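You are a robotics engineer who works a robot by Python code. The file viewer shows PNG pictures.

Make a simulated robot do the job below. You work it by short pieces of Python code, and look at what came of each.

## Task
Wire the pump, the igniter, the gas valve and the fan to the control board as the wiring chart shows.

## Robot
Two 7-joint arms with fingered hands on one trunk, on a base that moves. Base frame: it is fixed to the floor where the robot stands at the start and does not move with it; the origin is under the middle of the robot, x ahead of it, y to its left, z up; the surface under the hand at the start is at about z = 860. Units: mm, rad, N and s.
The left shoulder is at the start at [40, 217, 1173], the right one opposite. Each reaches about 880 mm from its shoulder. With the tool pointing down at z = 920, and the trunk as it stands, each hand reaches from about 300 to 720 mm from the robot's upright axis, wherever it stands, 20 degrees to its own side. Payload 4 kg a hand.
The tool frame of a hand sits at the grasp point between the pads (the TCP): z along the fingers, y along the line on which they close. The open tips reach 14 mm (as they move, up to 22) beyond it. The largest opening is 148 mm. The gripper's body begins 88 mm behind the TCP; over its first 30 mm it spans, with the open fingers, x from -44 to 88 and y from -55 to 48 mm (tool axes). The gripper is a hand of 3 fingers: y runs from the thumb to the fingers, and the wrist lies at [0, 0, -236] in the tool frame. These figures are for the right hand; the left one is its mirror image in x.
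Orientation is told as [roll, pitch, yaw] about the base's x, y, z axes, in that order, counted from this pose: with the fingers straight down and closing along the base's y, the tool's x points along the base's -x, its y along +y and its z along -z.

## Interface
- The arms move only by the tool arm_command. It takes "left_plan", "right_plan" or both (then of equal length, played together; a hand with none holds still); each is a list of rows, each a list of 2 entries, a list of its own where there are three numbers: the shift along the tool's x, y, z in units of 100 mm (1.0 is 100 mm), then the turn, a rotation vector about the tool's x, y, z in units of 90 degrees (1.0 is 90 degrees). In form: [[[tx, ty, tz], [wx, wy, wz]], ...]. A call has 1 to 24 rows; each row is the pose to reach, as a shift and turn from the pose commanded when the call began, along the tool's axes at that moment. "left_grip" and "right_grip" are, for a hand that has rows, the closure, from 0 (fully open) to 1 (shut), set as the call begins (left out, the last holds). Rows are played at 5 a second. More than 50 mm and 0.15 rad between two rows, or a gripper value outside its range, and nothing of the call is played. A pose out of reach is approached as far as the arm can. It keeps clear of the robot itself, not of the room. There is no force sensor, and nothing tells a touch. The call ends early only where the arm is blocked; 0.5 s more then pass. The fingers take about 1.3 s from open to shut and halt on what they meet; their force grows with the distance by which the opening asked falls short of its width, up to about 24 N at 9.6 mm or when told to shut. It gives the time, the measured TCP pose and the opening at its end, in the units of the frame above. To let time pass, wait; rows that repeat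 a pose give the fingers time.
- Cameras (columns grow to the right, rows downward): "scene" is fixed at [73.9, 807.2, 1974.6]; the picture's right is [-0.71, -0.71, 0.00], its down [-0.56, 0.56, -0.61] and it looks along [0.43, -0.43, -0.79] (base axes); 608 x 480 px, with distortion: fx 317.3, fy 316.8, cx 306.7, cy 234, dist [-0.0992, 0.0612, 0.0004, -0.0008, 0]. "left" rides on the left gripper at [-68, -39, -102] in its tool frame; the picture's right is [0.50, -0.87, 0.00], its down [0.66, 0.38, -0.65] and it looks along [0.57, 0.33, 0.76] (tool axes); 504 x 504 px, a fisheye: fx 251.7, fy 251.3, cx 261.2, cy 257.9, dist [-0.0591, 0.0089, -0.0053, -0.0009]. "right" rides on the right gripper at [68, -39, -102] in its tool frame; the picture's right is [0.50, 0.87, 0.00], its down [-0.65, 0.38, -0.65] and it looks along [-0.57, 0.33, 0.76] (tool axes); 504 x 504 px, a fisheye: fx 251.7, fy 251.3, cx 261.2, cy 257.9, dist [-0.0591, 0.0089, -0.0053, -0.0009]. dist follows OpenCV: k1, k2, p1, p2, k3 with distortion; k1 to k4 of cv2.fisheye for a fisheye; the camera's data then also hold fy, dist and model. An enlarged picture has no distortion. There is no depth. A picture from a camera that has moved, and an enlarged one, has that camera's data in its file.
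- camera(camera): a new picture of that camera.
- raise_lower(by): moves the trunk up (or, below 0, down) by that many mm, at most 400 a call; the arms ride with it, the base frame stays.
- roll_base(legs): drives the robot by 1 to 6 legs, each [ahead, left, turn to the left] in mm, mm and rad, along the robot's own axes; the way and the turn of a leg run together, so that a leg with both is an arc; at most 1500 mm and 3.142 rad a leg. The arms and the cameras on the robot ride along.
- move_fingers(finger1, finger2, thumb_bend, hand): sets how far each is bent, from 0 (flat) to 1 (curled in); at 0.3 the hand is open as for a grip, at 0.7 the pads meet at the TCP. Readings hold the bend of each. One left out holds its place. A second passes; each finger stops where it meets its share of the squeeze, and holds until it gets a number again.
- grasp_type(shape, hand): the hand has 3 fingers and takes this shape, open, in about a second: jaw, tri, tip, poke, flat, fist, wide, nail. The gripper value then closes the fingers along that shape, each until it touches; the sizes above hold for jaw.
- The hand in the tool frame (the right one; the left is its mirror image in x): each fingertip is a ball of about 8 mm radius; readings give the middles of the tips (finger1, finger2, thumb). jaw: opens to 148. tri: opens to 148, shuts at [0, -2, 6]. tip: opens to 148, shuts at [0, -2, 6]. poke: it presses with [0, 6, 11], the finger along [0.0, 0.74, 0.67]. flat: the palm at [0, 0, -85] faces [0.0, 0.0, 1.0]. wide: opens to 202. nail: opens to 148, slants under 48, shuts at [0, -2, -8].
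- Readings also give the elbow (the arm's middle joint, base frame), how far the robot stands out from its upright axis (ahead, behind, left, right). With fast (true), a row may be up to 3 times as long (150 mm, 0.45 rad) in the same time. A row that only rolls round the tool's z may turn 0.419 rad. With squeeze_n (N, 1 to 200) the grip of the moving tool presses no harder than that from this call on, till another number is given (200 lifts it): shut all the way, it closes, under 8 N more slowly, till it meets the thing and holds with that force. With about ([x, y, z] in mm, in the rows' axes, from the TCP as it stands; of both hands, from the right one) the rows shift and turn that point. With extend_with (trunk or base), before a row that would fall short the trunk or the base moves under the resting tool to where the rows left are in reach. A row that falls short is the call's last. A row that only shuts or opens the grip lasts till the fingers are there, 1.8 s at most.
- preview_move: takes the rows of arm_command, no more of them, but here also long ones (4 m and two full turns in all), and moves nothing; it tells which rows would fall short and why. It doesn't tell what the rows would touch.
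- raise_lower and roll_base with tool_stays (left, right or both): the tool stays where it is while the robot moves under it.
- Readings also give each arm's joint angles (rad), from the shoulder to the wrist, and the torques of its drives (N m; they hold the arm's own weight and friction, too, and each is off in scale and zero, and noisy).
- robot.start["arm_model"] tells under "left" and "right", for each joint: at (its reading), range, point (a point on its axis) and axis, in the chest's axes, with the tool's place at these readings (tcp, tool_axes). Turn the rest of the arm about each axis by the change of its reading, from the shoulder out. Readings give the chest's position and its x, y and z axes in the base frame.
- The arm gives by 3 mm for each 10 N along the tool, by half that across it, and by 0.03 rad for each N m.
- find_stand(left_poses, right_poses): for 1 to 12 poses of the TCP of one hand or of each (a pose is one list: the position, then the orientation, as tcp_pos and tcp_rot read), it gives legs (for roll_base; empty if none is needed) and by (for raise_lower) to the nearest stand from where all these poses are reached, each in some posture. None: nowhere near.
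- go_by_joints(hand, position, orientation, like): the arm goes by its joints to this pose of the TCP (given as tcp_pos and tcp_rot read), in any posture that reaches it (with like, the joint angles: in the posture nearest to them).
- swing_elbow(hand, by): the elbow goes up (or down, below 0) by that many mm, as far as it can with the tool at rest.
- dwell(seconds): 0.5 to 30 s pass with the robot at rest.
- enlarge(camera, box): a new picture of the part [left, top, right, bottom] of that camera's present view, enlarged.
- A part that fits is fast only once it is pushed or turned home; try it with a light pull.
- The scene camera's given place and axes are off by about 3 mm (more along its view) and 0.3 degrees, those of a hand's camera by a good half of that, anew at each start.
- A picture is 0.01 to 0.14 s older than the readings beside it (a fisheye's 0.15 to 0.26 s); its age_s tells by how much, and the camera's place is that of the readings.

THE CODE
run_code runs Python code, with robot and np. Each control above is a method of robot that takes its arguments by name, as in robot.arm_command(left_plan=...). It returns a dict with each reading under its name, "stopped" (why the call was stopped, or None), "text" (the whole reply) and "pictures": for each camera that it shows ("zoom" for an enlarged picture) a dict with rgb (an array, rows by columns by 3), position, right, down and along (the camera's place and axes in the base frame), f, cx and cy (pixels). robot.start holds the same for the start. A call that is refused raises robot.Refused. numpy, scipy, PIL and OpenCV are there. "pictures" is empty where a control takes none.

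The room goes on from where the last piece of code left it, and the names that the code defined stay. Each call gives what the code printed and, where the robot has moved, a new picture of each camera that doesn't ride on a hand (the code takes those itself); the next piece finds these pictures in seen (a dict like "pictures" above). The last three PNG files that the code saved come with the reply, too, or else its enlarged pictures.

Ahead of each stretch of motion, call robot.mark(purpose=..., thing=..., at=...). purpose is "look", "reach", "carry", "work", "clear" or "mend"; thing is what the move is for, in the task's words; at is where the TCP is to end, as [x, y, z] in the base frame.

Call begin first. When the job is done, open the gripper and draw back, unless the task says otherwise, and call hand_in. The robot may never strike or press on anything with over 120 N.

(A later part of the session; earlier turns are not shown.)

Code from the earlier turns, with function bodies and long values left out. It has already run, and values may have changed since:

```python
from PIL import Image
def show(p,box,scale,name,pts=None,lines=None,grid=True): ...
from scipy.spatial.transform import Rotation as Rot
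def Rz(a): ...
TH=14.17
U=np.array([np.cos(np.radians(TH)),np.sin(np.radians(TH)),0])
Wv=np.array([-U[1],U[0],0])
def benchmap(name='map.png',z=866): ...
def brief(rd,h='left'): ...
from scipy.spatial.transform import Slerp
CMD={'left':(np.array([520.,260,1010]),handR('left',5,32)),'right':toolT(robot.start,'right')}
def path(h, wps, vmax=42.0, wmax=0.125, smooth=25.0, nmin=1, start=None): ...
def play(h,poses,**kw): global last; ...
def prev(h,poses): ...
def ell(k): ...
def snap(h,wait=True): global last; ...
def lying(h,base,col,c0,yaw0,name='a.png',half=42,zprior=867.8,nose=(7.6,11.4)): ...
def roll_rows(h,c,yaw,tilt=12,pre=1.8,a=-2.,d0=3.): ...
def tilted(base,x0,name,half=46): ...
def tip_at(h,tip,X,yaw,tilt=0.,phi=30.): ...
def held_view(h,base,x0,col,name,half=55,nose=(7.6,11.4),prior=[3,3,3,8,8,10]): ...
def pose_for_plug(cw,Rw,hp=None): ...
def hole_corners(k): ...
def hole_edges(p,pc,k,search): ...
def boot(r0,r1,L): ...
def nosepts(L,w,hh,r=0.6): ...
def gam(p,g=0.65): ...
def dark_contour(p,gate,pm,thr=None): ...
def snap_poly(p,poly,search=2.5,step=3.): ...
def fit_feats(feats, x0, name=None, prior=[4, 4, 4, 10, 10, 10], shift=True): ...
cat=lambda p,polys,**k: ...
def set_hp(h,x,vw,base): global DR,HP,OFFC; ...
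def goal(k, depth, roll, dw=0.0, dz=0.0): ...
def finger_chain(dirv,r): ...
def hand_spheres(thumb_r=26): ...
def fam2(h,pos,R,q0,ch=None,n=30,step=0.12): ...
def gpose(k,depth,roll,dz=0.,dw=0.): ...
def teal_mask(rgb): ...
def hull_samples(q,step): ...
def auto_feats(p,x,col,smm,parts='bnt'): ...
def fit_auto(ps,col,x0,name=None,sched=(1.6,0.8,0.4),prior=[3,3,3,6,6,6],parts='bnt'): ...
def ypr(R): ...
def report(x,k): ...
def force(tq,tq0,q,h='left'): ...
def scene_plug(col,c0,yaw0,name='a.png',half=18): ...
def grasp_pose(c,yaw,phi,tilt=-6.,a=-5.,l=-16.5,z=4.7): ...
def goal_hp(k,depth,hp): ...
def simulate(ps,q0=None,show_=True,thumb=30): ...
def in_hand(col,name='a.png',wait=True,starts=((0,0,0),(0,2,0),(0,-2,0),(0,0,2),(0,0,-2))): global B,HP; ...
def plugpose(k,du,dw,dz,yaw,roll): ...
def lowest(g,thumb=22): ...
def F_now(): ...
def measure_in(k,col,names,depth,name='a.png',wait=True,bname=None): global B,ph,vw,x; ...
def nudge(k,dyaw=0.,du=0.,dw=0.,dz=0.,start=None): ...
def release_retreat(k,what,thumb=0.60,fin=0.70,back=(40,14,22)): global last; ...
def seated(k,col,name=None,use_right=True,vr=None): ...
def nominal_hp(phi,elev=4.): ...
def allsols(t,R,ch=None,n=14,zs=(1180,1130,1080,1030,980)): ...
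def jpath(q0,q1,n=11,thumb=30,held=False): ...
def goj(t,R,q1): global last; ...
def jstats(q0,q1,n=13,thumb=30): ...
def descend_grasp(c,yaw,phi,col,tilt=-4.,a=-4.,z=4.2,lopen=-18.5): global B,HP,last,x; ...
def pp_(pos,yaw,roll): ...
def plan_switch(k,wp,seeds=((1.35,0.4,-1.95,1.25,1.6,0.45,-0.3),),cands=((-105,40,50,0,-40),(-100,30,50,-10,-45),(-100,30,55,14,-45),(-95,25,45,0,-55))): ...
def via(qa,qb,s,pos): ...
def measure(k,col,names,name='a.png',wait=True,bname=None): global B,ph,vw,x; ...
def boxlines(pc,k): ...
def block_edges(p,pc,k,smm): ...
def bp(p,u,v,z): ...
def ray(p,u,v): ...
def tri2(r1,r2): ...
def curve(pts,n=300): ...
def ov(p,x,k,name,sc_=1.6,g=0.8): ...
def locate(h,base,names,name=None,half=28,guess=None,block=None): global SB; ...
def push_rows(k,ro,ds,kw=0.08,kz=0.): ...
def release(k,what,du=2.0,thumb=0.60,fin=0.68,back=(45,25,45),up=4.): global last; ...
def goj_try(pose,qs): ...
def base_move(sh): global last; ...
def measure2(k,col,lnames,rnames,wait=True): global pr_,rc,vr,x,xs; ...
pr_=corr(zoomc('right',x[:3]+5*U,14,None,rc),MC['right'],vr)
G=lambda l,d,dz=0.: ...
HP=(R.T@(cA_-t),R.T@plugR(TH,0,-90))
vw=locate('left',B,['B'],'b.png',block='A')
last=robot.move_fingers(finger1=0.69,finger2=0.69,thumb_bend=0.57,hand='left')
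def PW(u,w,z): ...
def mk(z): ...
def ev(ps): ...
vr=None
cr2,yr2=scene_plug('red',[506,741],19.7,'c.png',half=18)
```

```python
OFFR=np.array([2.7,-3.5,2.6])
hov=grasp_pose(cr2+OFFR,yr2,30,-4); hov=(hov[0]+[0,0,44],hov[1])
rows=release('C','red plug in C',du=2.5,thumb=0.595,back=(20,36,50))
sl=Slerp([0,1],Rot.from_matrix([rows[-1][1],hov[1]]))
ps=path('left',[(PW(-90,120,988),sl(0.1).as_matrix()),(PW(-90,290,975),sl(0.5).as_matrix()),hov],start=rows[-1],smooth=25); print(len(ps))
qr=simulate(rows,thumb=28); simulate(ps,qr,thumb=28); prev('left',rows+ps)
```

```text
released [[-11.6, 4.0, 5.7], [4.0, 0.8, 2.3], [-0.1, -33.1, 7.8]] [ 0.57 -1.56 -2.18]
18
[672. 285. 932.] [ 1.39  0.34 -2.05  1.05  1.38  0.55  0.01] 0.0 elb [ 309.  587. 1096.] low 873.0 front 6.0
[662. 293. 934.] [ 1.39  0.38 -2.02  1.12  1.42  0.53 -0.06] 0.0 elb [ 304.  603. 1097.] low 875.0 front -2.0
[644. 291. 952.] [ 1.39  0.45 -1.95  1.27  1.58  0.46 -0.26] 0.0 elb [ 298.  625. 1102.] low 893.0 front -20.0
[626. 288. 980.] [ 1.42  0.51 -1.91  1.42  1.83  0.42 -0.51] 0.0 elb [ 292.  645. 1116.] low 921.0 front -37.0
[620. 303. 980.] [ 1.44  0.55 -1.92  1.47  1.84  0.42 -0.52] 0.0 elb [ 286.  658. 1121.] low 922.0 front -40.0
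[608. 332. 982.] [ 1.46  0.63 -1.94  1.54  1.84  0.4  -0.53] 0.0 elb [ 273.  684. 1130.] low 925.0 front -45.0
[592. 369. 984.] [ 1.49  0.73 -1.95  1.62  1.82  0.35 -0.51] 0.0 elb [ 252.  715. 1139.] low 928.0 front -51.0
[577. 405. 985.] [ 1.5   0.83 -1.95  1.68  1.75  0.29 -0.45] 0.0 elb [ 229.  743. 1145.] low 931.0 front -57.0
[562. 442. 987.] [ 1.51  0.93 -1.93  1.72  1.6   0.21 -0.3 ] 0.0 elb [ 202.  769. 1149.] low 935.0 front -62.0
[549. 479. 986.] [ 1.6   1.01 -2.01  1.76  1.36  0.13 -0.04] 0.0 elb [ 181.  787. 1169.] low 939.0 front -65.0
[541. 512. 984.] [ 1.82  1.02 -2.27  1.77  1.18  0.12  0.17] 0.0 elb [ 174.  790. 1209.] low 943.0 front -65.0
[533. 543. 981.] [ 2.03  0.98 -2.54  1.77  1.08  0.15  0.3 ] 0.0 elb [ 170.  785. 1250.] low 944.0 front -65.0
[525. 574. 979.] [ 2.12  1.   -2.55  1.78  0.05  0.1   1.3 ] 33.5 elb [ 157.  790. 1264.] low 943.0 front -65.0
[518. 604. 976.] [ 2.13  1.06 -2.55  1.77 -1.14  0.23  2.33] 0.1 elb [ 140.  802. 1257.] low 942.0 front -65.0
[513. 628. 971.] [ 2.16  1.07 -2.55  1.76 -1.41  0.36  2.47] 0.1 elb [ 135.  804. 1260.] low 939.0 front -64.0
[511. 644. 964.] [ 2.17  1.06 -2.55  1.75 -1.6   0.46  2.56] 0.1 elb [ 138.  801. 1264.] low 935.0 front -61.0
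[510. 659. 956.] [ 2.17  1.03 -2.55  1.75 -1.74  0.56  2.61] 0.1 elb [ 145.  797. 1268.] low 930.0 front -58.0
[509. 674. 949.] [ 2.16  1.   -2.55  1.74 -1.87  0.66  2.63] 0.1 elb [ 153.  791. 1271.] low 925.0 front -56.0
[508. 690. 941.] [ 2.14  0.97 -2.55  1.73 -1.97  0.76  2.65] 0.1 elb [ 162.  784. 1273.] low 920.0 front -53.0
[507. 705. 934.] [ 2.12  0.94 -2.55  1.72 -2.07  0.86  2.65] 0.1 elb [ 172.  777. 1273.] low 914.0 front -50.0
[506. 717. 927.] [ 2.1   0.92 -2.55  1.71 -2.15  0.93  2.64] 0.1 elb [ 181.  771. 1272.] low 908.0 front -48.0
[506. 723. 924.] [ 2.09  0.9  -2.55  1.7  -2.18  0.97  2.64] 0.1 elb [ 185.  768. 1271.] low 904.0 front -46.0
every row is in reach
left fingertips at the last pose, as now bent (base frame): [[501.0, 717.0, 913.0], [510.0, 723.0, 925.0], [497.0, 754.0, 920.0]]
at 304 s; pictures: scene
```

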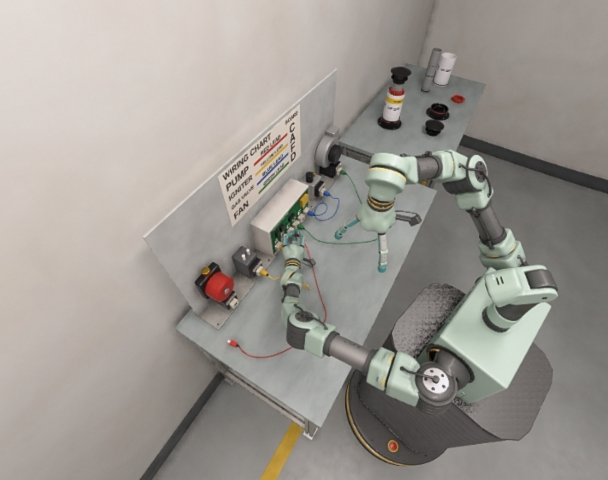

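```python
Rs=rows[-1][1]
def Rm(dyaw,s): return Rz(dyaw)@sl(s).as_matrix()
for dy in (-14,-22):
    ps=path('left',[(PW(-100,90,995),Rm(dy,0.0)),(PW(-105,250,985),Rm(dy*0.9,0.22)),(PW(-85,355,950),Rm(dy*0.3,0.7)),hov],start=rows[-1],smooth=22); print(dy,len(ps))
    simulate(ps,qr,thumb=28); prev('left',rows+ps)
```

```text
-14 20
[619. 302. 981.] [ 1.41  0.56 -1.88  1.45  1.71  0.39 -0.4 ] 0.0 elb [ 284.  660. 1114.] low 922.0 front -41.0
[604. 330. 984.] [ 1.41  0.64 -1.87  1.49  1.41  0.36 -0.12] 0.0 elb [ 268.  687. 1116.] low 925.0 front -48.0
[585. 365. 988.] [ 1.49  0.72 -1.99  1.51  1.1   0.47  0.16] 0.0 elb [ 255.  712. 1138.] low 929.0 front -55.0
[567. 400. 992.] [ 1.57  0.78 -2.13  1.51  0.89  0.62  0.31] 0.0 elb [ 242.  730. 1159.] low 933.0 front -61.0
[551. 436. 994.] [ 1.65  0.84 -2.23  1.52  0.74  0.71  0.4 ] 0.0 elb [ 226.  748. 1176.] low 936.0 front -67.0
[539. 474. 992.] [ 1.73  0.9  -2.33  1.54  0.64  0.72  0.46] 0.0 elb [ 208.  764. 1194.] low 938.0 front -69.0
[528. 512. 989.] [ 1.83  0.95 -2.44  1.55  0.54  0.72  0.52] 0.0 elb [ 190.  778. 1211.] low 940.0 front -71.0
[517. 550. 987.] [ 1.93  0.99 -2.55  1.55  0.44  0.73  0.58] 0.1 elb [ 172.  789. 1226.] low 942.0 front -73.0
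[509. 584. 983.] [ 1.98  1.06 -2.55  1.55  0.2   0.66  0.77] 0.1 elb [ 151.  802. 1230.] low 944.0 front -74.0
[507. 603. 978.] [ 2.03  1.09 -2.55  1.58 -0.01  0.57  0.98] 0.1 elb [ 140.  807. 1235.] low 941.0 front -73.0
[506. 619. 972.] [ 2.08  1.1  -2.55  1.6  -0.29  0.5   1.24] 0.1 elb [ 134.  810. 1241.] low 937.0 front -71.0
[505. 636. 967.] [ 2.11  1.11 -2.55  1.63 -0.61  0.46  1.54] 0.1 elb [ 129.  811. 1245.] low 933.0 front -69.0
[504. 652. 962.] [ 2.14  1.11 -2.55  1.65 -0.96  0.47  1.83] 0.1 elb [ 127.  811. 1250.] low 930.0 front -66.0
[503. 668. 956.] [ 2.16  1.1  -2.55  1.67 -1.27  0.51  2.08] 0.1 elb [ 127.  810. 1253.] low 927.0 front -63.0
[502. 683. 951.] [ 2.16  1.09 -2.55  1.69 -1.54  0.57  2.28] 0.1 elb [ 130.  808. 1257.] low 924.0 front -60.0
[503. 694. 945.] [ 2.16  1.06 -2.55  1.7  -1.75  0.65  2.42] 0.1 elb [ 139.  801. 1262.] low 921.0 front -57.0
[504. 703. 938.] [ 2.14  1.01 -2.55  1.71 -1.92  0.75  2.52] 0.1 elb [ 152.  793. 1267.] low 917.0 front -54.0
[505. 712. 932.] [ 2.12  0.96 -2.55  1.71 -2.05  0.85  2.59] 0.1 elb [ 166.  782. 1270.] low 913.0 front -51.0
[506. 719. 927.] [ 2.1   0.92 -2.55  1.71 -2.14  0.93  2.62] 0.1 elb [ 179.  773. 1271.] low 907.0 front -48.0
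[506. 723. 924.] [ 2.09  0.9  -2.55  1.7  -2.18  0.97  2.64] 0.1 elb [ 185.  768. 1271.] low 904.0 front -46.0
every row is in reach
left fingertips at the last pose, as now bent (base frame): [[501.0, 717.0, 913.0], [510.0, 723.0, 925.0], [497.0, 754.0, 920.0]]
-22 20
[619. 302. 981.] [ 1.4   0.56 -1.86  1.44  1.64  0.37 -0.33] 0.0 elb [ 283.  661. 1112.] low 922.0 front -41.0
[604. 331. 984.] [ 1.45  0.63 -1.93  1.45  1.21  0.42  0.08] 0.0 elb [ 272.  684. 1126.] low 925.0 front -46.0
[585. 366. 988.] [ 1.55  0.68 -2.12  1.43  0.91  0.63  0.32] 0.0 elb [ 264.  701. 1154.] low 929.0 front -51.0
[566. 401. 992.] [ 1.62  0.72 -2.25  1.38  0.69  0.83  0.44] 0.0 elb [ 255.  714. 1171.] low 933.0 front -56.0
[550. 438. 994.] [ 1.68  0.77 -2.34  1.36  0.53  0.96  0.5 ] 0.0 elb [ 243.  729. 1184.] low 936.0 front -61.0
[538. 477. 992.] [ 1.75  0.83 -2.41  1.38  0.45  0.97  0.53] 0.0 elb [ 226.  747. 1199.] low 938.0 front -64.0
[527. 515. 989.] [ 1.82  0.89 -2.49  1.39  0.36  0.97  0.56] 0.0 elb [ 207.  763. 1213.] low 940.0 front -66.0
[516. 554. 987.] [ 1.89  0.95 -2.55  1.4   0.25  0.95  0.61] 0.1 elb [ 187.  778. 1224.] low 942.0 front -69.0
[508. 587. 982.] [ 1.95  1.01 -2.55  1.42  0.08  0.88  0.74] 0.1 elb [ 167.  792. 1229.] low 944.0 front -70.0
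[507. 604. 977.] [ 2.    1.04 -2.55  1.47 -0.07  0.76  0.9 ] 0.1 elb [ 154.  799. 1236.] low 940.0 front -69.0
[506. 621. 972.] [ 2.05  1.07 -2.55  1.51 -0.27  0.66  1.1 ] 0.1 elb [ 145.  803. 1242.] low 936.0 front -68.0
[505. 637. 967.] [ 2.09  1.08 -2.55  1.55 -0.52  0.58  1.34] 0.1 elb [ 137.  807. 1246.] low 933.0 front -67.0
[504. 653. 961.] [ 2.12  1.09 -2.55  1.59 -0.82  0.54  1.62] 0.1 elb [ 132.  808. 1250.] low 930.0 front -66.0
[503. 669. 956.] [ 2.15  1.1  -2.55  1.63 -1.15  0.54  1.9 ] 0.1 elb [ 130.  809. 1254.] low 927.0 front -63.0
[502. 684. 951.] [ 2.16  1.09 -2.55  1.67 -1.45  0.58  2.15] 0.1 elb [ 131.  807. 1257.] low 924.0 front -60.0
[503. 695. 944.] [ 2.16  1.06 -2.55  1.69 -1.7   0.65  2.34] 0.1 elb [ 139.  802. 1262.] low 921.0 front -57.0
[504. 703. 938.] [ 2.14  1.01 -2.55  1.7  -1.89  0.74  2.48] 0.1 elb [ 151.  793. 1267.] low 917.0 front -54.0
[505. 712. 932.] [ 2.12  0.97 -2.55  1.71 -2.04  0.84  2.57] 0.1 elb [ 166.  783. 1270.] low 913.0 front -51.0
[506. 719. 927.] [ 2.1   0.92 -2.55  1.71 -2.14  0.93  2.62] 0.1 elb [ 178.  773. 1271.] low 907.0 front -48.0
[506. 723. 924.] [ 2.09  0.9  -2.55  1.7  -2.18  0.97  2.64] 0.1 elb [ 185.  768. 1271.] low 904.0 front -46.0
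every row is in reach
left fingertips at the last pose, as now bent (base frame): [[501.0, 717.0, 913.0], [510.0, 723.0, 925.0], [497.0, 754.0, 920.0]]
at 304 s; pictures: scene
```

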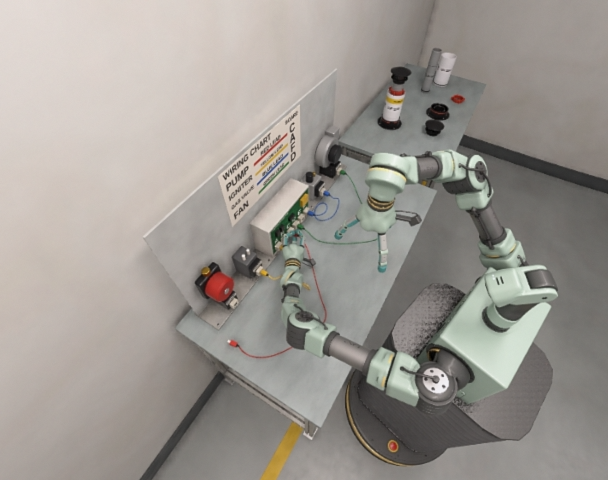

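```python
dy=-14
ps=path('left',[(PW(-100,90,995),Rm(dy,0.0)),(PW(-105,250,985),Rm(dy*0.9,0.22)),(PW(-85,355,950),Rm(dy*0.3,0.7)),hov],start=rows[-1],smooth=22)
play('left',rows); brief(last)
robot.mark(purpose='reach',thing='second plug of the red lead',at=list(map(float,grasp_pose(cr2+OFFR,yr2,30,-4)[0])))
if play('left',ps):
    brief(last)
    last=robot.move_fingers(finger1=0.705,finger2=0.705,thumb_bend=0.56,hand='left'); brief(last); print(CMD['left'][0])
    B=snap('left',False); c,yaw=lying('left',B,'red',cr2+OFFR,yr2,nose=(8,12),zprior=871.1); print(c,yaw,'offset',c-cr2)
    rc=robot.camera(camera='right')['pictures']['right']; vr=locate('right',rc,['B','E','PUMP'],half=20,guess=vr)
    Image.fromarray(np.vstack([seated('C','red',vr=vr),seated('A','yellow',vr=vr)])).save('c.png'); benchmap('b.png')
```

```text
None t 305.1 [626.9, 287.8, 977.4] [1.484, -0.006, -2.363] q [1.482, 0.496, -1.993, 1.45, 1.874, 0.489, -0.527] elb [297.5, 645.9, 1127.6] tips [[-11.0, 5.3, 6.7], [10.0, 4.3, 5.5], [0.1, -28.7, 6.5]] tq [20.99, -0.15, 7.34, -0.39, -0.33, 0.62, -0.05] chest [-72.3, 277.3, 1170.5]
None t 309.6 [505.3, 722.7, 924.4] [-0.08, 0.523, -2.795] q [2.073, 0.934, -2.482, 1.73, -2.225, 1.042, 2.609] elb [178.7, 776.6, 1261.4] tips [[-10.6, 7.0, 6.5], [10.0, 4.3, 5.5], [-0.2, -29.6, 6.1]] tq [15.24, -7.04, 6.58, -2.07, -0.48, -0.07, -0.08] chest [-71.7, 278.9, 1171.9]
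None t 310.5 [505.2, 722.5, 924.3] [-0.08, 0.523, -2.795] q [2.072, 0.934, -2.482, 1.73, -2.225, 1.042, 2.611] elb [178.7, 776.6, 1261.4] tips [[-7.3, 4.1, 6.8], [9.1, 3.9, 6.3], [-0.1, -34.1, 6.0]] tq [16.11, -6.08, 6.35, -2.2, -0.47, -0.12, -0.13] chest [-71.8, 278.8, 1171.9]
[505.95 722.7  924.34]
fit [510.5  740.59 866.6   21.93   0.     0.  ] sd [0.13 0.03 0.12 0.11] n 279 inl 246 med 0.27
[508.17 740.09 868.85] 21.928782861838666 offset [ 2.43 -1.19  1.17]
locate [-1.63  2.07 -1.41  0.56  0.07 -1.24] sd [0.82 0.74 0.74 0.88 1.62 0.67] {'B': 48, 'E': 48, 'PUMP': 48} block 0 med 0.25
C depth,yaw,pitch,w,z [ 9.39 -1.54 -0.51 -0.07 -0.17] sd [0.11 0.33 0.66 0.1  0.18]
A depth,yaw,pitch,w,z [ 9.99 -0.79  0.89 -0.1   0.01] sd [0.11 0.35 0.71 0.11 0.18]
at 311 s; pictures: scene, a.png, c.png, b.png
```

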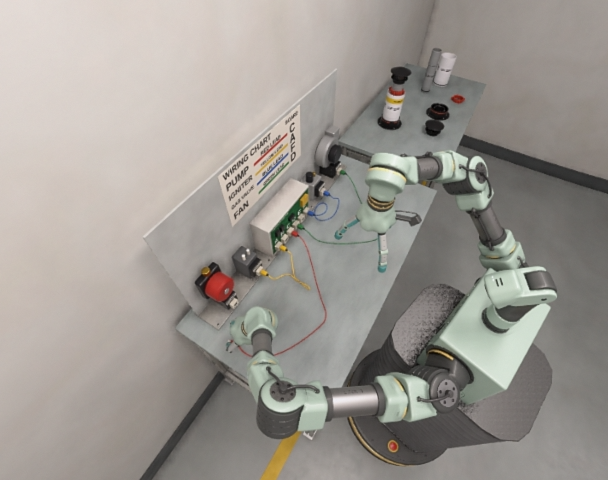

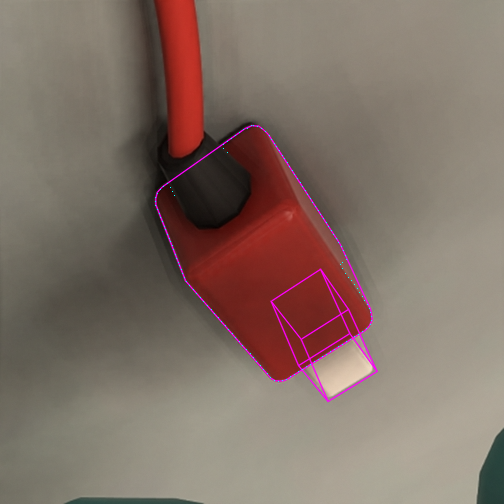

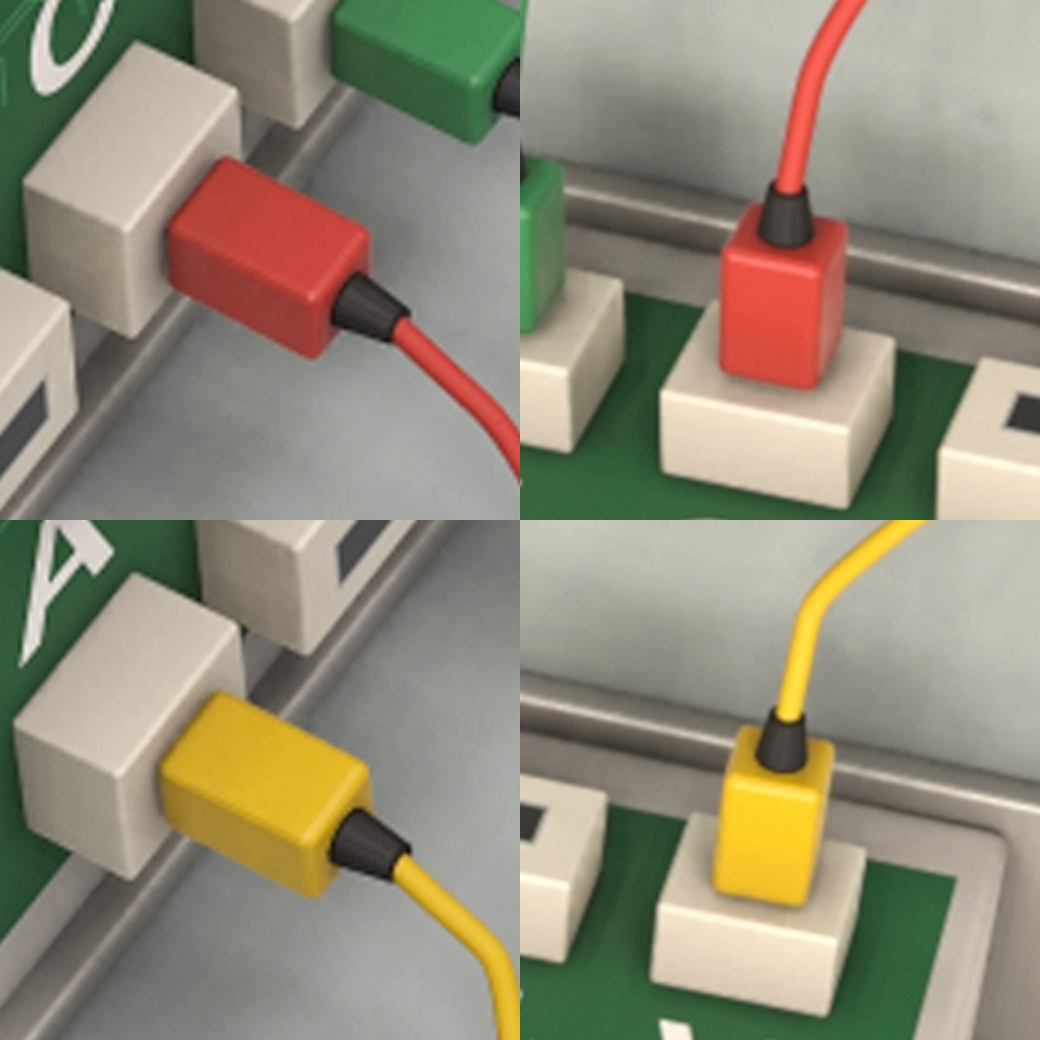

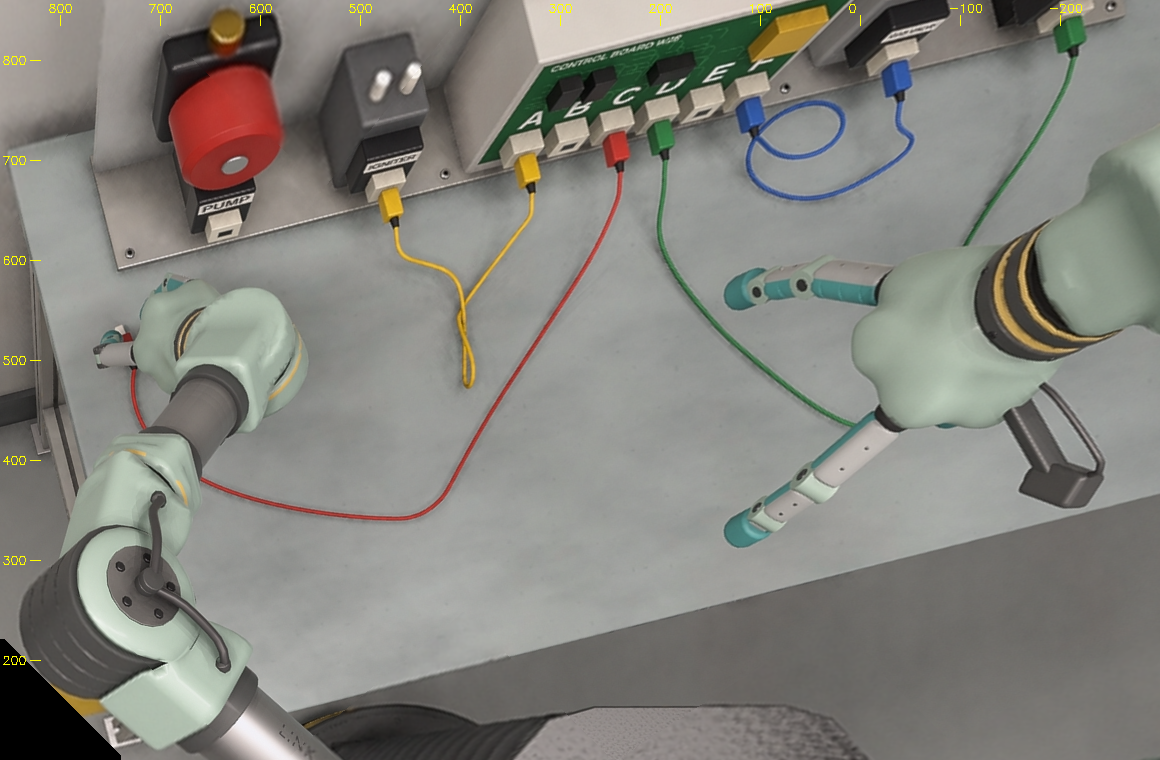

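```python
c,yaw=lying('left',B,'red',cr2+OFFR,yr2,nose=(8,12),zprior=867.8); print(c,yaw)
descend_grasp(c,yaw,30,'red',tilt=-4.,a=-5.,z=3.2); print(CMD['left'][0],last['left_bend'])
x=in_hand('red'); print(x); HP_pick=HP; brief(last)
OFFC=np.array([2.6,-1.2,1.6]); DR=np.eye(3); t,R=CMD['left']; g_pre=goal('PUMP',-22,-89.3,0,4)
ps=path('left',[(t+[-1,0,22],R),pp_(PW(-72,375,925),TH+2,-25),pp_(PW(-70,315,940),TH-2,-72),plugpose('PUMP',-60,0,15,TH,-88),g_pre],smooth=10); print(len(ps)); q_=simulate(ps,thumb=21); prev('left',ps); simulate([goal('PUMP',0,-90),goal('PUMP',19,-90)],q_,thumb=21)
```

```text
fit [510.49 740.59 866.61  21.92   0.     0.  ] sd [0.13 0.03 0.12 0.11] n 278 inl 245 med 0.28
[509.87 740.45 867.21] 21.919976949670573
None t 312.1 [506.6, 724.6, 875.1] [-0.08, 0.523, -2.795] q [1.847, 0.984, -2.281, 1.689, -2.363, 1.087, 2.599] elb [181.0, 784.8, 1210.4] tips [[-5.8, 4.6, 4.9], [9.1, 3.9, 6.3], [-0.1, -34.1, 6.0]] tq [14.85, -3.52, 6.44, -1.9, -0.23, -0.05, -0.17] chest [-73.0, 278.6, 1168.6]
None t 313.3 [507.0, 724.4, 875.2] [-0.08, 0.523, -2.795] q [1.847, 0.984, -2.281, 1.689, -2.365, 1.087, 2.602] elb [181.0, 784.8, 1210.4] tips [[-7.8, 4.0, 4.8], [6.4, 4.2, 4.9], [0.1, -21.9, 7.3]] tq [14.66, -4.0, 5.92, -1.28, -0.32, 0.07, -0.13] chest [-72.7, 278.5, 1168.7]
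[507.49 725.09 875.77] [0.71, 0.71, 0.64]
fit [510.84 736.72 866.9   18.51   0.21  -0.39] sd [0.28 0.07 0.15 0.15 0.13 0.39] sh [] n 201 med 0.27 out 0
   pts [77, 34, 90]
HP [ 1.7  -8.9  11.96] hand axis in plug frame [ 0.5   0.1  -0.86]
tips in plug frame [[-10.5, -11.9, 0.7], [0.2, -11.8, 7.1], [-3.9, 14.1, 5.1]]
[510.84 736.72 866.9   18.51   0.21  -0.39]
None t 313.8 [506.9, 724.4, 875.2] [-0.082, 0.523, -2.795] q [1.847, 0.984, -2.281, 1.689, -2.365, 1.087, 2.601] elb [181.0, 784.8, 1210.4] tips [[-7.2, 2.3, 5.0], [5.3, 2.3, 4.8], [1.1, -23.5, 7.0]] tq [14.97, -3.44, 5.76, -1.8, -0.3, 0.13, -0.12] chest [-72.8, 278.5, 1168.7]
15
[507. 725. 892.] [ 1.88  0.99 -2.28  1.68 -2.32  1.1   2.56] 0.0 elb [ 179.  786. 1216.] low 872.0 front -45.0
[506. 720. 907.] [ 1.9   1.04 -2.24  1.69 -2.25  1.05  2.52] 0.0 elb [ 163.  797. 1217.] low 887.0 front -47.0
[505. 714. 918.] [ 1.9   1.1  -2.19  1.7  -2.14  0.97  2.47] 0.0 elb [ 145.  808. 1212.] low 899.0 front -50.0
[505. 707. 929.] [ 1.89  1.16 -2.15  1.7  -2.01  0.89  2.41] 0.0 elb [ 130.  818. 1207.] low 908.0 front -52.0
[505. 701. 938.] [ 1.87  1.2  -2.1   1.68 -1.86  0.81  2.34] 0.0 elb [ 117.  825. 1200.] low 914.0 front -54.0
[507. 694. 940.] [ 1.82  1.23 -2.06  1.65 -1.68  0.72  2.24] 0.0 elb [ 109.  829. 1191.] low 915.0 front -53.0
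[509. 687. 942.] [ 1.75  1.25 -2.    1.62 -1.47  0.65  2.1 ] 0.0 elb [ 104.  831. 1182.] low 915.0 front -53.0
[511. 680. 944.] [ 1.66  1.26 -1.92  1.58 -1.23  0.6   1.93] 0.0 elb [ 100.  833. 1171.] low 916.0 front -53.0
[513. 673. 947.] [ 1.55  1.27 -1.82  1.54 -0.99  0.59  1.73] 0.0 elb [  98.  834. 1158.] low 917.0 front -52.0
[515. 666. 949.] [ 1.42  1.27 -1.7   1.5  -0.76  0.6   1.53] 0.0 elb [  97.  834. 1144.] low 918.0 front -52.0
[517. 659. 951.] [ 1.29  1.26 -1.58  1.45 -0.55  0.64  1.34] 0.0 elb [  97.  832. 1129.] low 915.0 front -52.0
[521. 653. 950.] [ 1.16  1.23 -1.48  1.4  -0.37  0.69  1.18] 0.0 elb [ 100.  828. 1112.] low 908.0 front -49.0
[528. 646. 945.] [ 1.04  1.19 -1.38  1.35 -0.22  0.73  1.04] 0.0 elb [ 106.  822. 1092.] low 897.0 front -44.0
[536. 642. 939.] [ 0.96  1.14 -1.31  1.28 -0.12  0.79  0.95] 0.0 elb [ 113.  814. 1073.] low 887.0 front -38.0
[549. 645. 930.] [ 0.95  1.08 -1.3   1.17 -0.12  0.87  0.91] 0.0 elb [ 127.  803. 1061.] low 876.0 front -25.0
every row is in reach
left fingertips at the last pose, as now bent (base frame): [[548.0, 636.0, 932.0], [557.0, 645.0, 932.0], [553.0, 640.0, 906.0]]
[570. 650. 926.] [ 0.98  1.01 -1.32  1.02 -0.16  0.96  0.91] 0.0 elb [ 150.  787. 1054.] low 872.0 front -3.0
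[589. 655. 926.] [ 1.02  0.94 -1.34  0.88 -0.21  1.04  0.91] 0.0 elb [ 170.  772. 1051.] low 872.0 front 16.0
at 314 s; pictures: scene, a.png
```

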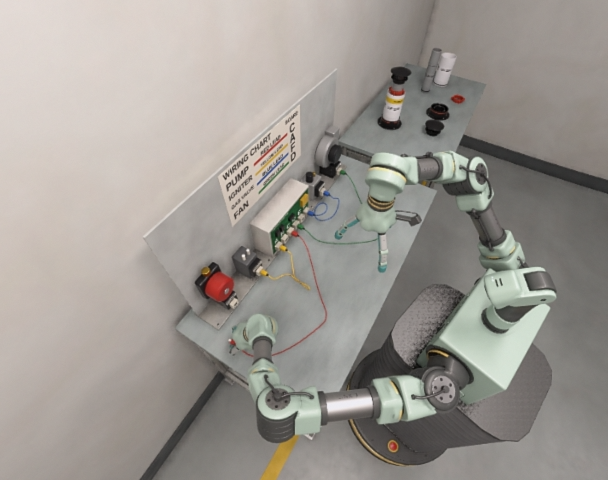

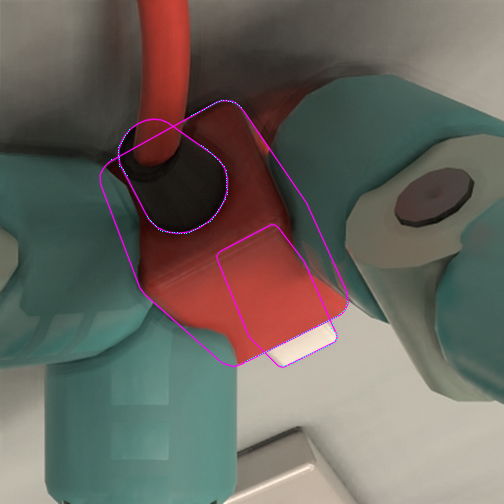

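```python
robot.mark(purpose='carry',thing='second red plug to the pump socket',at=list(map(float,goal('PUMP',-3,-90)[0])))
if play('left',ps):
    brief(last)
    x=in_hand('red'); print(last['left_bend'])
    xs=measure2('PUMP','red',['PUMP'],['PUMP','B','E'],wait=False)
```

```text
None t 318.1 [549.8, 644.6, 929.1] [1.467, -0.009, -2.367] q [0.862, 1.075, -1.169, 1.187, -0.216, 0.859, 0.963] elb [119.9, 798.8, 1053.7] tips [[-7.2, 2.5, 4.2], [5.4, 1.5, 5.7], [-0.3, -24.1, 7.6]] tq [14.28, 8.18, 6.55, 0.71, 0.36, 0.61, -0.13] chest [-72.2, 278.9, 1173.1]
fit [558.92 636.73 919.03  13.84  -0.58 -88.87] sd [0.28 0.08 0.05 0.13 0.17 0.35] sh [] n 234 med 0.59 out 8
   pts [96, 33, 105]
HP [ 1.72 -9.43 13.55] hand axis in plug frame [ 0.5   0.09 -0.86]
tips in plug frame [[-11.5, -13.0, 2.7], [-0.0, -11.5, 7.9], [-5.8, 14.0, 5.1]]
[0.71, 0.71, 0.64]
locate [-1.28  2.03 -1.61 -0.47  0.91  0.51] sd [0.65 0.37 0.36 1.83 1.93 1.96] {'PUMP': 30} block 114 med 0.16
fit [557.33 638.1  915.96  13.96  -0.19 -88.97] sd [0.28 0.07 0.04 0.13 0.13 0.34] sh [] n 240 med 0.46 out 9
   pts [96, 40, 104]
nose tip [-20.2   -1.5    1.91] yaw -0.25 pitch -0.19 roll -88.97
true-cmd [-1.34  1.69 -2.9 ] plug in hand [ 1.85 -9.62 13.59] was [ 1.72 -9.43 13.55] tq [14.11, 8.29, 6.71, 0.77, 0.49, 0.48, -0.07] elbow [119.9, 798.8, 1053.7]
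locate [-1.81  1.86 -1.5   0.77 -0.15 -1.18] sd [0.82 0.73 0.74 0.87 1.62 0.67] {'PUMP': 48, 'B': 48, 'E': 48} block 0 med 0.2
fit [556.18 638.38 915.96  13.68  -0.86 -89.52] sd [0.22 0.06 0.04 0.11 0.16 0.39] sh [ 0.07 -0.35] n 283 med 0.72 out 7
   pts [92, 32, 104, 39, 13, 3]
nose tip [-21.25  -1.06   2.17] yaw -0.53 pitch -0.86 roll -89.52
at 319 s; pictures: scene, b.png, c.png, a.png
```

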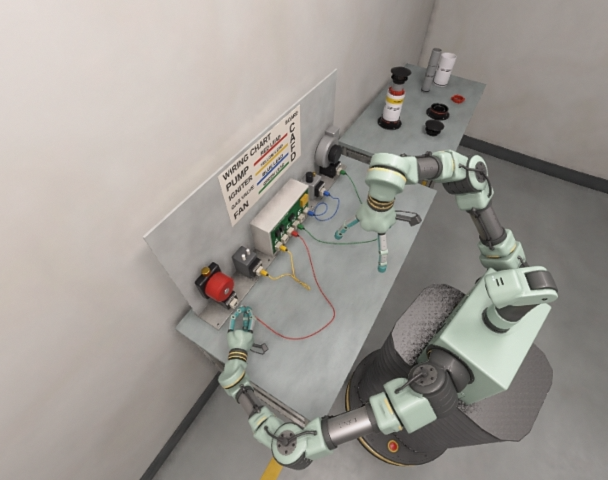

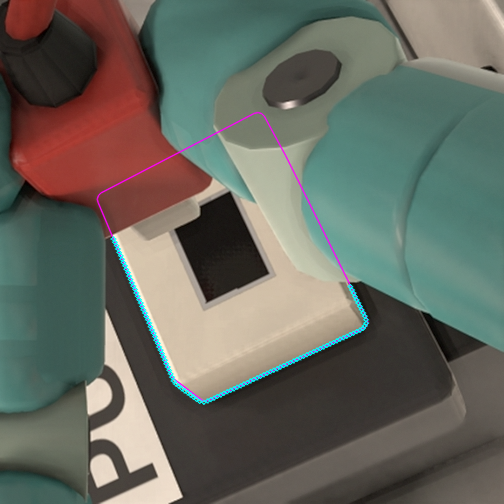

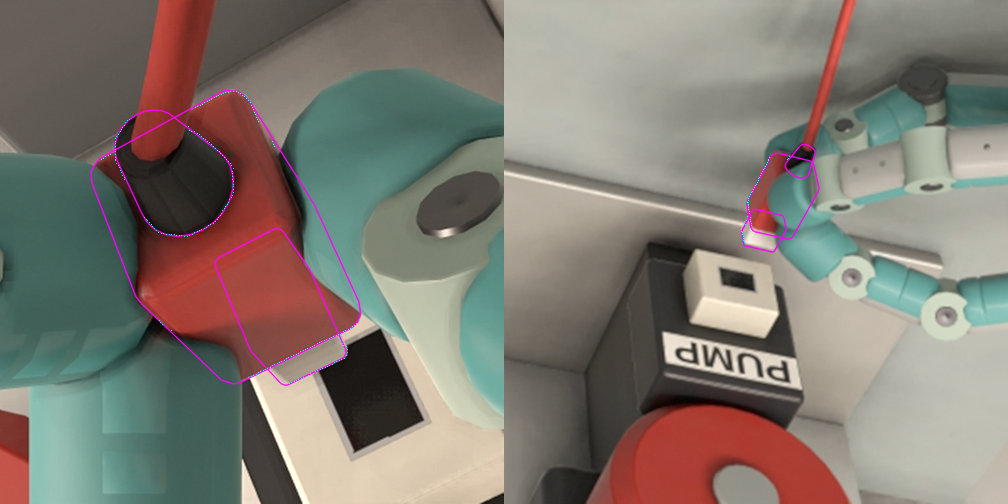

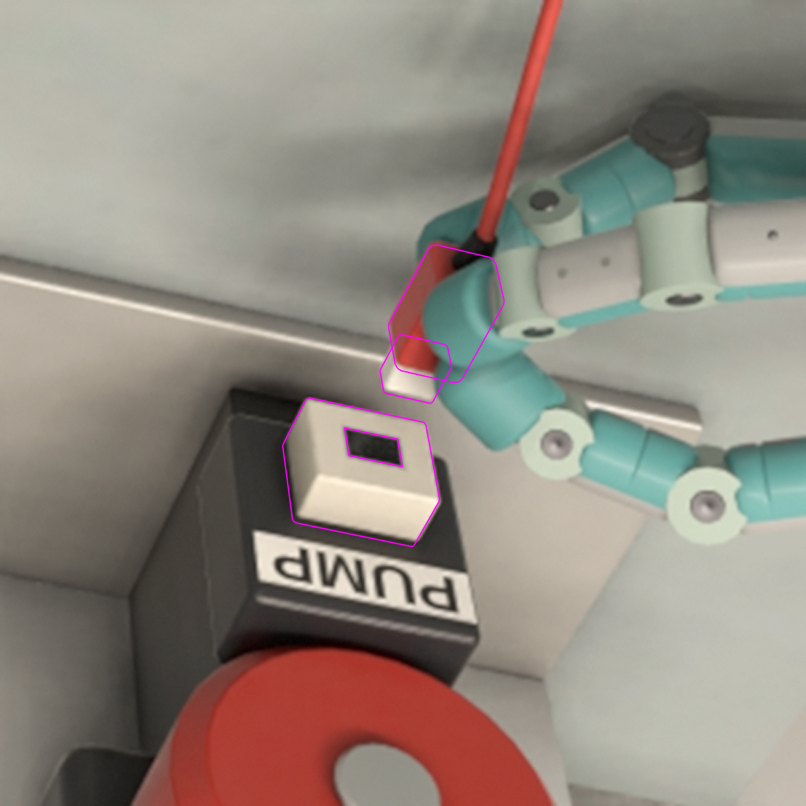

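```python
xs2=xs.copy(); xs2[:3]+=0.2*Wv-0.3*U; xs2[4]=-0.4
set_hp('left',xs2,vw,B); RO=-89.3
play('left',[goal('PUMP',-15,RO,0,1),goal('PUMP',-8,RO),goal('PUMP',-4,RO),goal('PUMP',-3,RO)]); brief(last)
xs=measure2('PUMP','red',['PUMP'],['PUMP','B','E'])
show(gam(pr_,0.8),(150,150,360,360),4,'b.png',grid=False);
```

```text
None t 319.8 [566.9, 650.3, 927.7] [1.461, -0.011, -2.358] q [0.911, 1.028, -1.194, 1.087, -0.258, 0.901, 0.984] elb [135.6, 790.4, 1054.3] tips [[-7.2, 2.5, 4.2], [5.4, 1.5, 5.7], [-0.3, -24.1, 7.6]] tq [15.19, 7.28, 6.39, 0.51, 0.43, 0.56, -0.12] chest [-72.1, 278.9, 1173.1]
locate [-1.16  1.92 -1.9   0.09  0.43  0.49] sd [1.68 0.35 0.44 1.92 1.97 1.97] {'PUMP': 8} block 67 med 0.06
fit [575.   643.8  914.37  14.32  -0.11 -88.28] sd [0.27 0.07 0.04 0.12 0.11 0.36] sh [] n 236 med 0.58 out 6
   pts [93, 40, 103]
nose tip [-1.67 -0.17  0.28] yaw 0.11 pitch -0.11 roll -88.28
true-cmd [-0.88  1.96 -2.65] plug in hand [ 1.56 -9.66 13.15] was [ 1.07 -9.77 12.28] tq [14.3, 8.3, 6.59, 0.87, 0.55, 0.47, -0.12] elbow [135.6, 790.4, 1054.3]
locate [-1.82  1.67 -1.59  1.08 -0.28 -0.99] sd [0.82 0.74 0.74 0.9  1.62 0.68] {'PUMP': 30, 'B': 48, 'E': 48} block 0 med 0.15
fit [574.49 643.93 914.3   14.16  -0.16 -88.27] sd [0.18 0.05 0.03 0.1  0.11 0.36] sh [ 0.05 -0.29] n 315 med 0.64 out 1
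   pts [86, 40, 105, 50, 29, 5]
nose tip [-2.13  0.02  0.24] yaw -0.05 pitch -0.16 roll -88.27
at 320 s; pictures: scene, c.png, a.png, b.png
```

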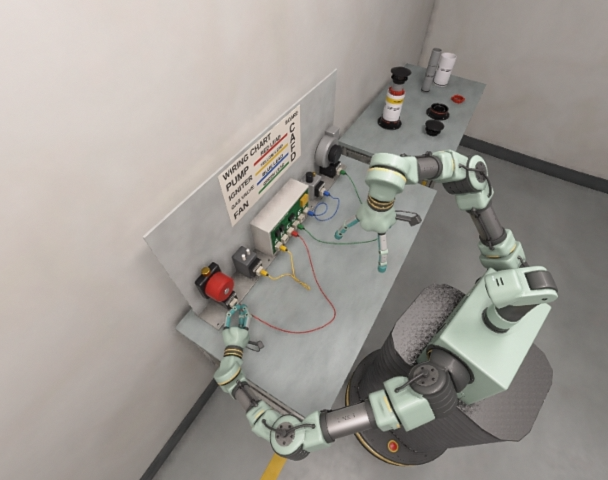

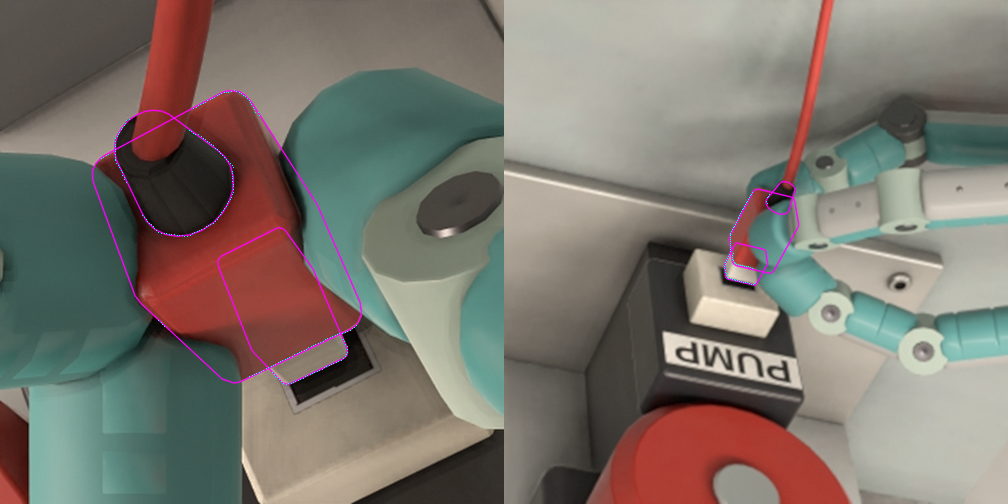

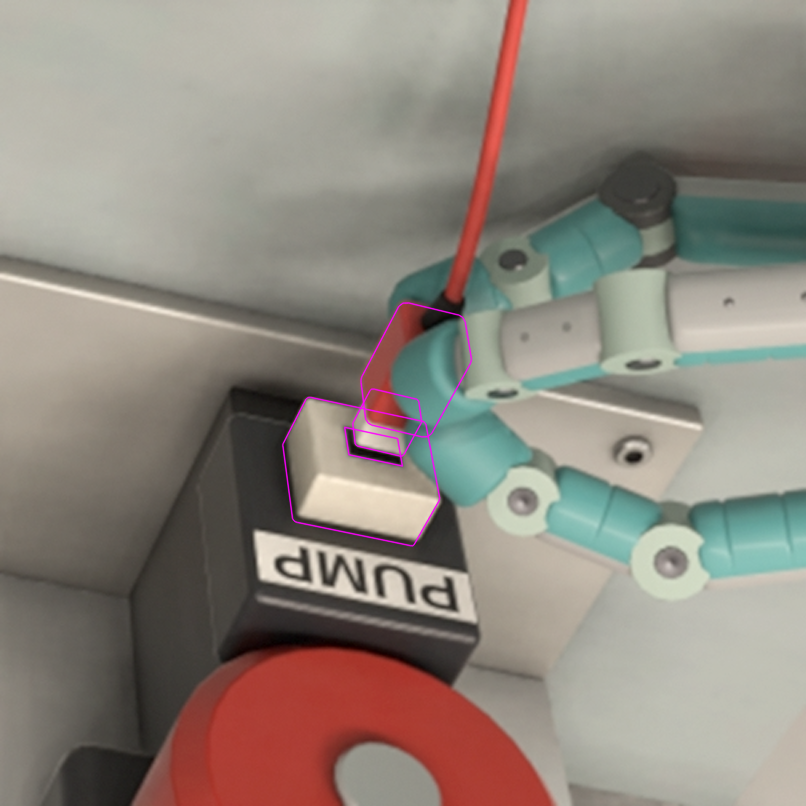

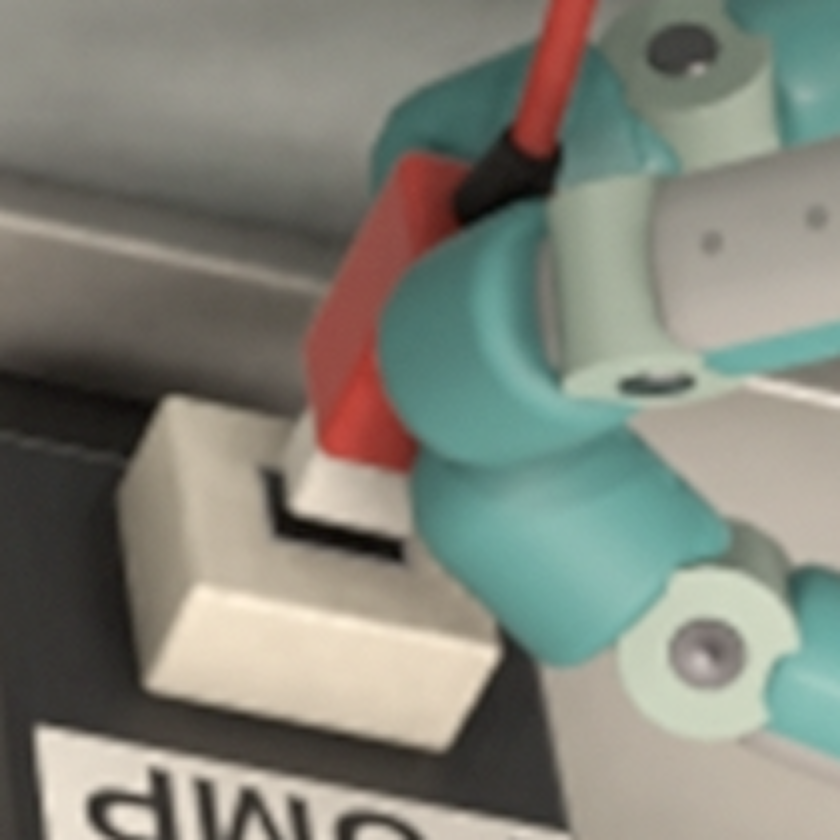

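```python
xs2=xs.copy(); xs2[:3]+=0.1*Wv-0.3*U
set_hp('left',xs2,vw,B); tq0=np.array(last['left_joint torques']); RO=-89.0
robot.mark(purpose='work',thing='red plug into the pump socket',at=list(map(float,goal('PUMP',16,-90)[0])))
play('left',push_rows('PUMP',RO,(-1.7,-0.3,1.5,3.5,5.5,7.5,9.5,11.3),kw=-0.05,kz=0.15)); print(F_now()); brief(last)
x=measure_in('PUMP','red',['PUMP'],6,bname='b.png')
```

```text
[10.92 -2.93 -0.35]
None t 322.4 [578.3, 652.6, 927.8] [1.47, -0.029, -2.362] q [0.935, 0.986, -1.204, 0.998, -0.281, 0.963, 0.988] elb [152.2, 780.4, 1050.8] tips [[-8.2, 0.6, 4.4], [4.4, 1.6, 4.2], [-0.1, -25.1, 7.2]] tq [18.47, 6.36, 7.85, -0.88, 1.01, -0.75, -0.15] chest [-75.1, 277.9, 1173.6]
locate [-1.25  2.38 -0.43  0.06  0.04  0.55] sd [1.93 0.35 0.51 1.92 1.97 1.97] {'PUMP': 11} block 52 med 0.12
fit [582.8  645.98 913.3   15.73  -2.14 -89.36] sd [0.27 0.07 0.06 0.16 0.23 0.32] sh [] n 222 med 0.36 out 7
   pts [108, 114]
nose tip [6.4  0.6  0.04] yaw 1.53 pitch -2.14 roll -89.36
true-cmd [-4.72  2.29 -3.6 ] plug in hand [  0.34 -10.62  12.11] was [ 1.08 -9.8  12.48] F [12.17 -3.39 -0.59] elbow [149.5, 779.2, 1048.2]
tips in plug frame [[-9.8, -12.6, 1.9], [1.2, -12.7, 8.1], [-4.4, 13.8, 5.0]]
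at 323 s; pictures: scene, b.png, a.png
```

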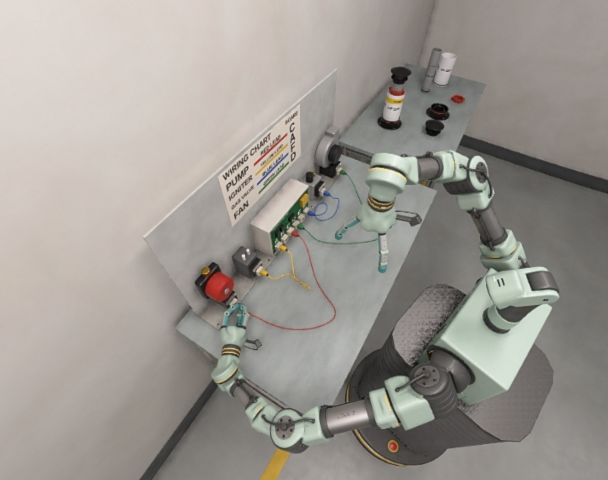

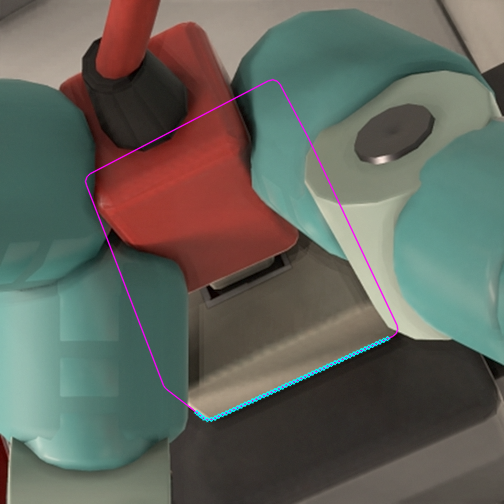

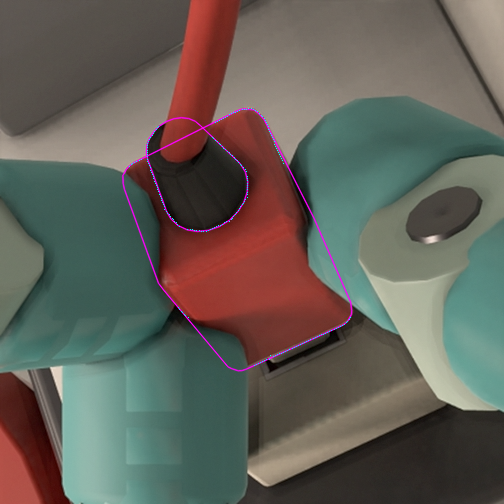

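```python
play('left',[nudge('PUMP',0,*d) for d in ((1.3,0.4,0.6),(2.8,0.6,1.0),(4.3,0.7,1.2),(5.8,0.8,1.3))]); print(F_now()); brief(last)
x=measure_in('PUMP','red',['PUMP'],9,bname='b.png'); brief(last)
rc=robot.camera(camera='right')['pictures']['right']; vr=locate('right',rc,['B','E'],half=20,guess=vr)
Image.fromarray(seated('PUMP','red',vr=vr)).save('c.png')
```

```text
[13.17 -2.24  0.93]
None t 324.1 [581.6, 654.1, 928.3] [1.466, -0.033, -2.366] q [0.956, 0.967, -1.215, 0.953, -0.298, 0.995, 0.993] elb [157.0, 779.2, 1051.3] tips [[-8.2, 0.6, 4.4], [3.8, 1.6, 4.3], [-0.1, -25.1, 7.2]] tq [20.25, 6.98, 8.47, -1.45, 1.37, -0.98, -0.24] chest [-75.1, 277.6, 1173.6]
locate [ 0.31  1.78 -0.82  0.12  0.12  0.27] sd [1.98 0.36 1.37 1.94 1.99 1.98] {'PUMP': 0} block 45 med 0.02
fit [589.27 647.41 914.24  14.25  -1.86 -89.08] sd [0.28 0.07 0.06 0.15 0.22 0.32] sh [] n 218 med 0.58 out 5
   pts [102, 116]
nose tip [13.04 -0.2   0.86] yaw 0.04 pitch -1.86 roll -89.08
true-cmd [-3.37  1.43 -3.63] plug in hand [ -0.13 -10.98  12.01] was [ 1.08 -9.8  12.48] F [14.58 -2.33  0.65] elbow [157.0, 779.2, 1051.3]
tips in plug frame [[-9.4, -12.8, 1.9], [1.0, -13.0, 7.9], [-3.9, 13.5, 5.0]]
None t 324.6 [581.7, 654.1, 928.3] [1.466, -0.033, -2.366] q [0.956, 0.967, -1.216, 0.953, -0.298, 0.995, 0.993] elb [157.0, 779.2, 1051.3] tips [[-8.2, 0.6, 4.4], [3.8, 1.6, 4.3], [-0.1, -25.1, 7.2]] tq [20.04, 7.16, 8.73, -1.45, 1.42, -1.22, -0.26] chest [-75.1, 277.7, 1173.6]
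locate [-2.28  1.36 -0.9   0.91 -0.65 -1.45] sd [0.88 1.1  0.9  1.34 1.64 1.2 ] {'B': 48, 'E': 48} block 0 med 0.12
Traceback (most recent call last):
  File "code203", line 4, in <module>
    Image.fromarray(seated('PUMP','red',vr=vr)).save('c.png')
                    ~~~~~~^^^^^^^^^^^^^^^^^^^^
  File "code85", line 15, in seated
    Es=[contour_pts(p,col,Wp[k]-13*U,proj(p,rbox(30,19,19,2)@Rz(TH).T+Wp[k]-13*U)) for p in ps_]
        ~~~~~~~~~~~^^^^^^^^^^^^^^^^^^^^^^^^^^^^^^^^^^^^^^^^^^^^^^^^^^^^^^^^^^^^^^^
  File "code31", line 15, in contour_pts
    cs=cv2.findContours(mm.astype(np.uint8),cv2.RETR_EXTERNAL,cv2.CHAIN_APPROX_NONE)[0]; c=np.concatenate([x[:,0] for x in cs]).astype(float)[::2]
                                                                                           ~~~~~~~~~~~~~~^^^^^^^^^^^^^^^^^^^^^^
ValueError: need at least one array to concatenate
at 325 s; pictures: scene, b.png, a.png
```

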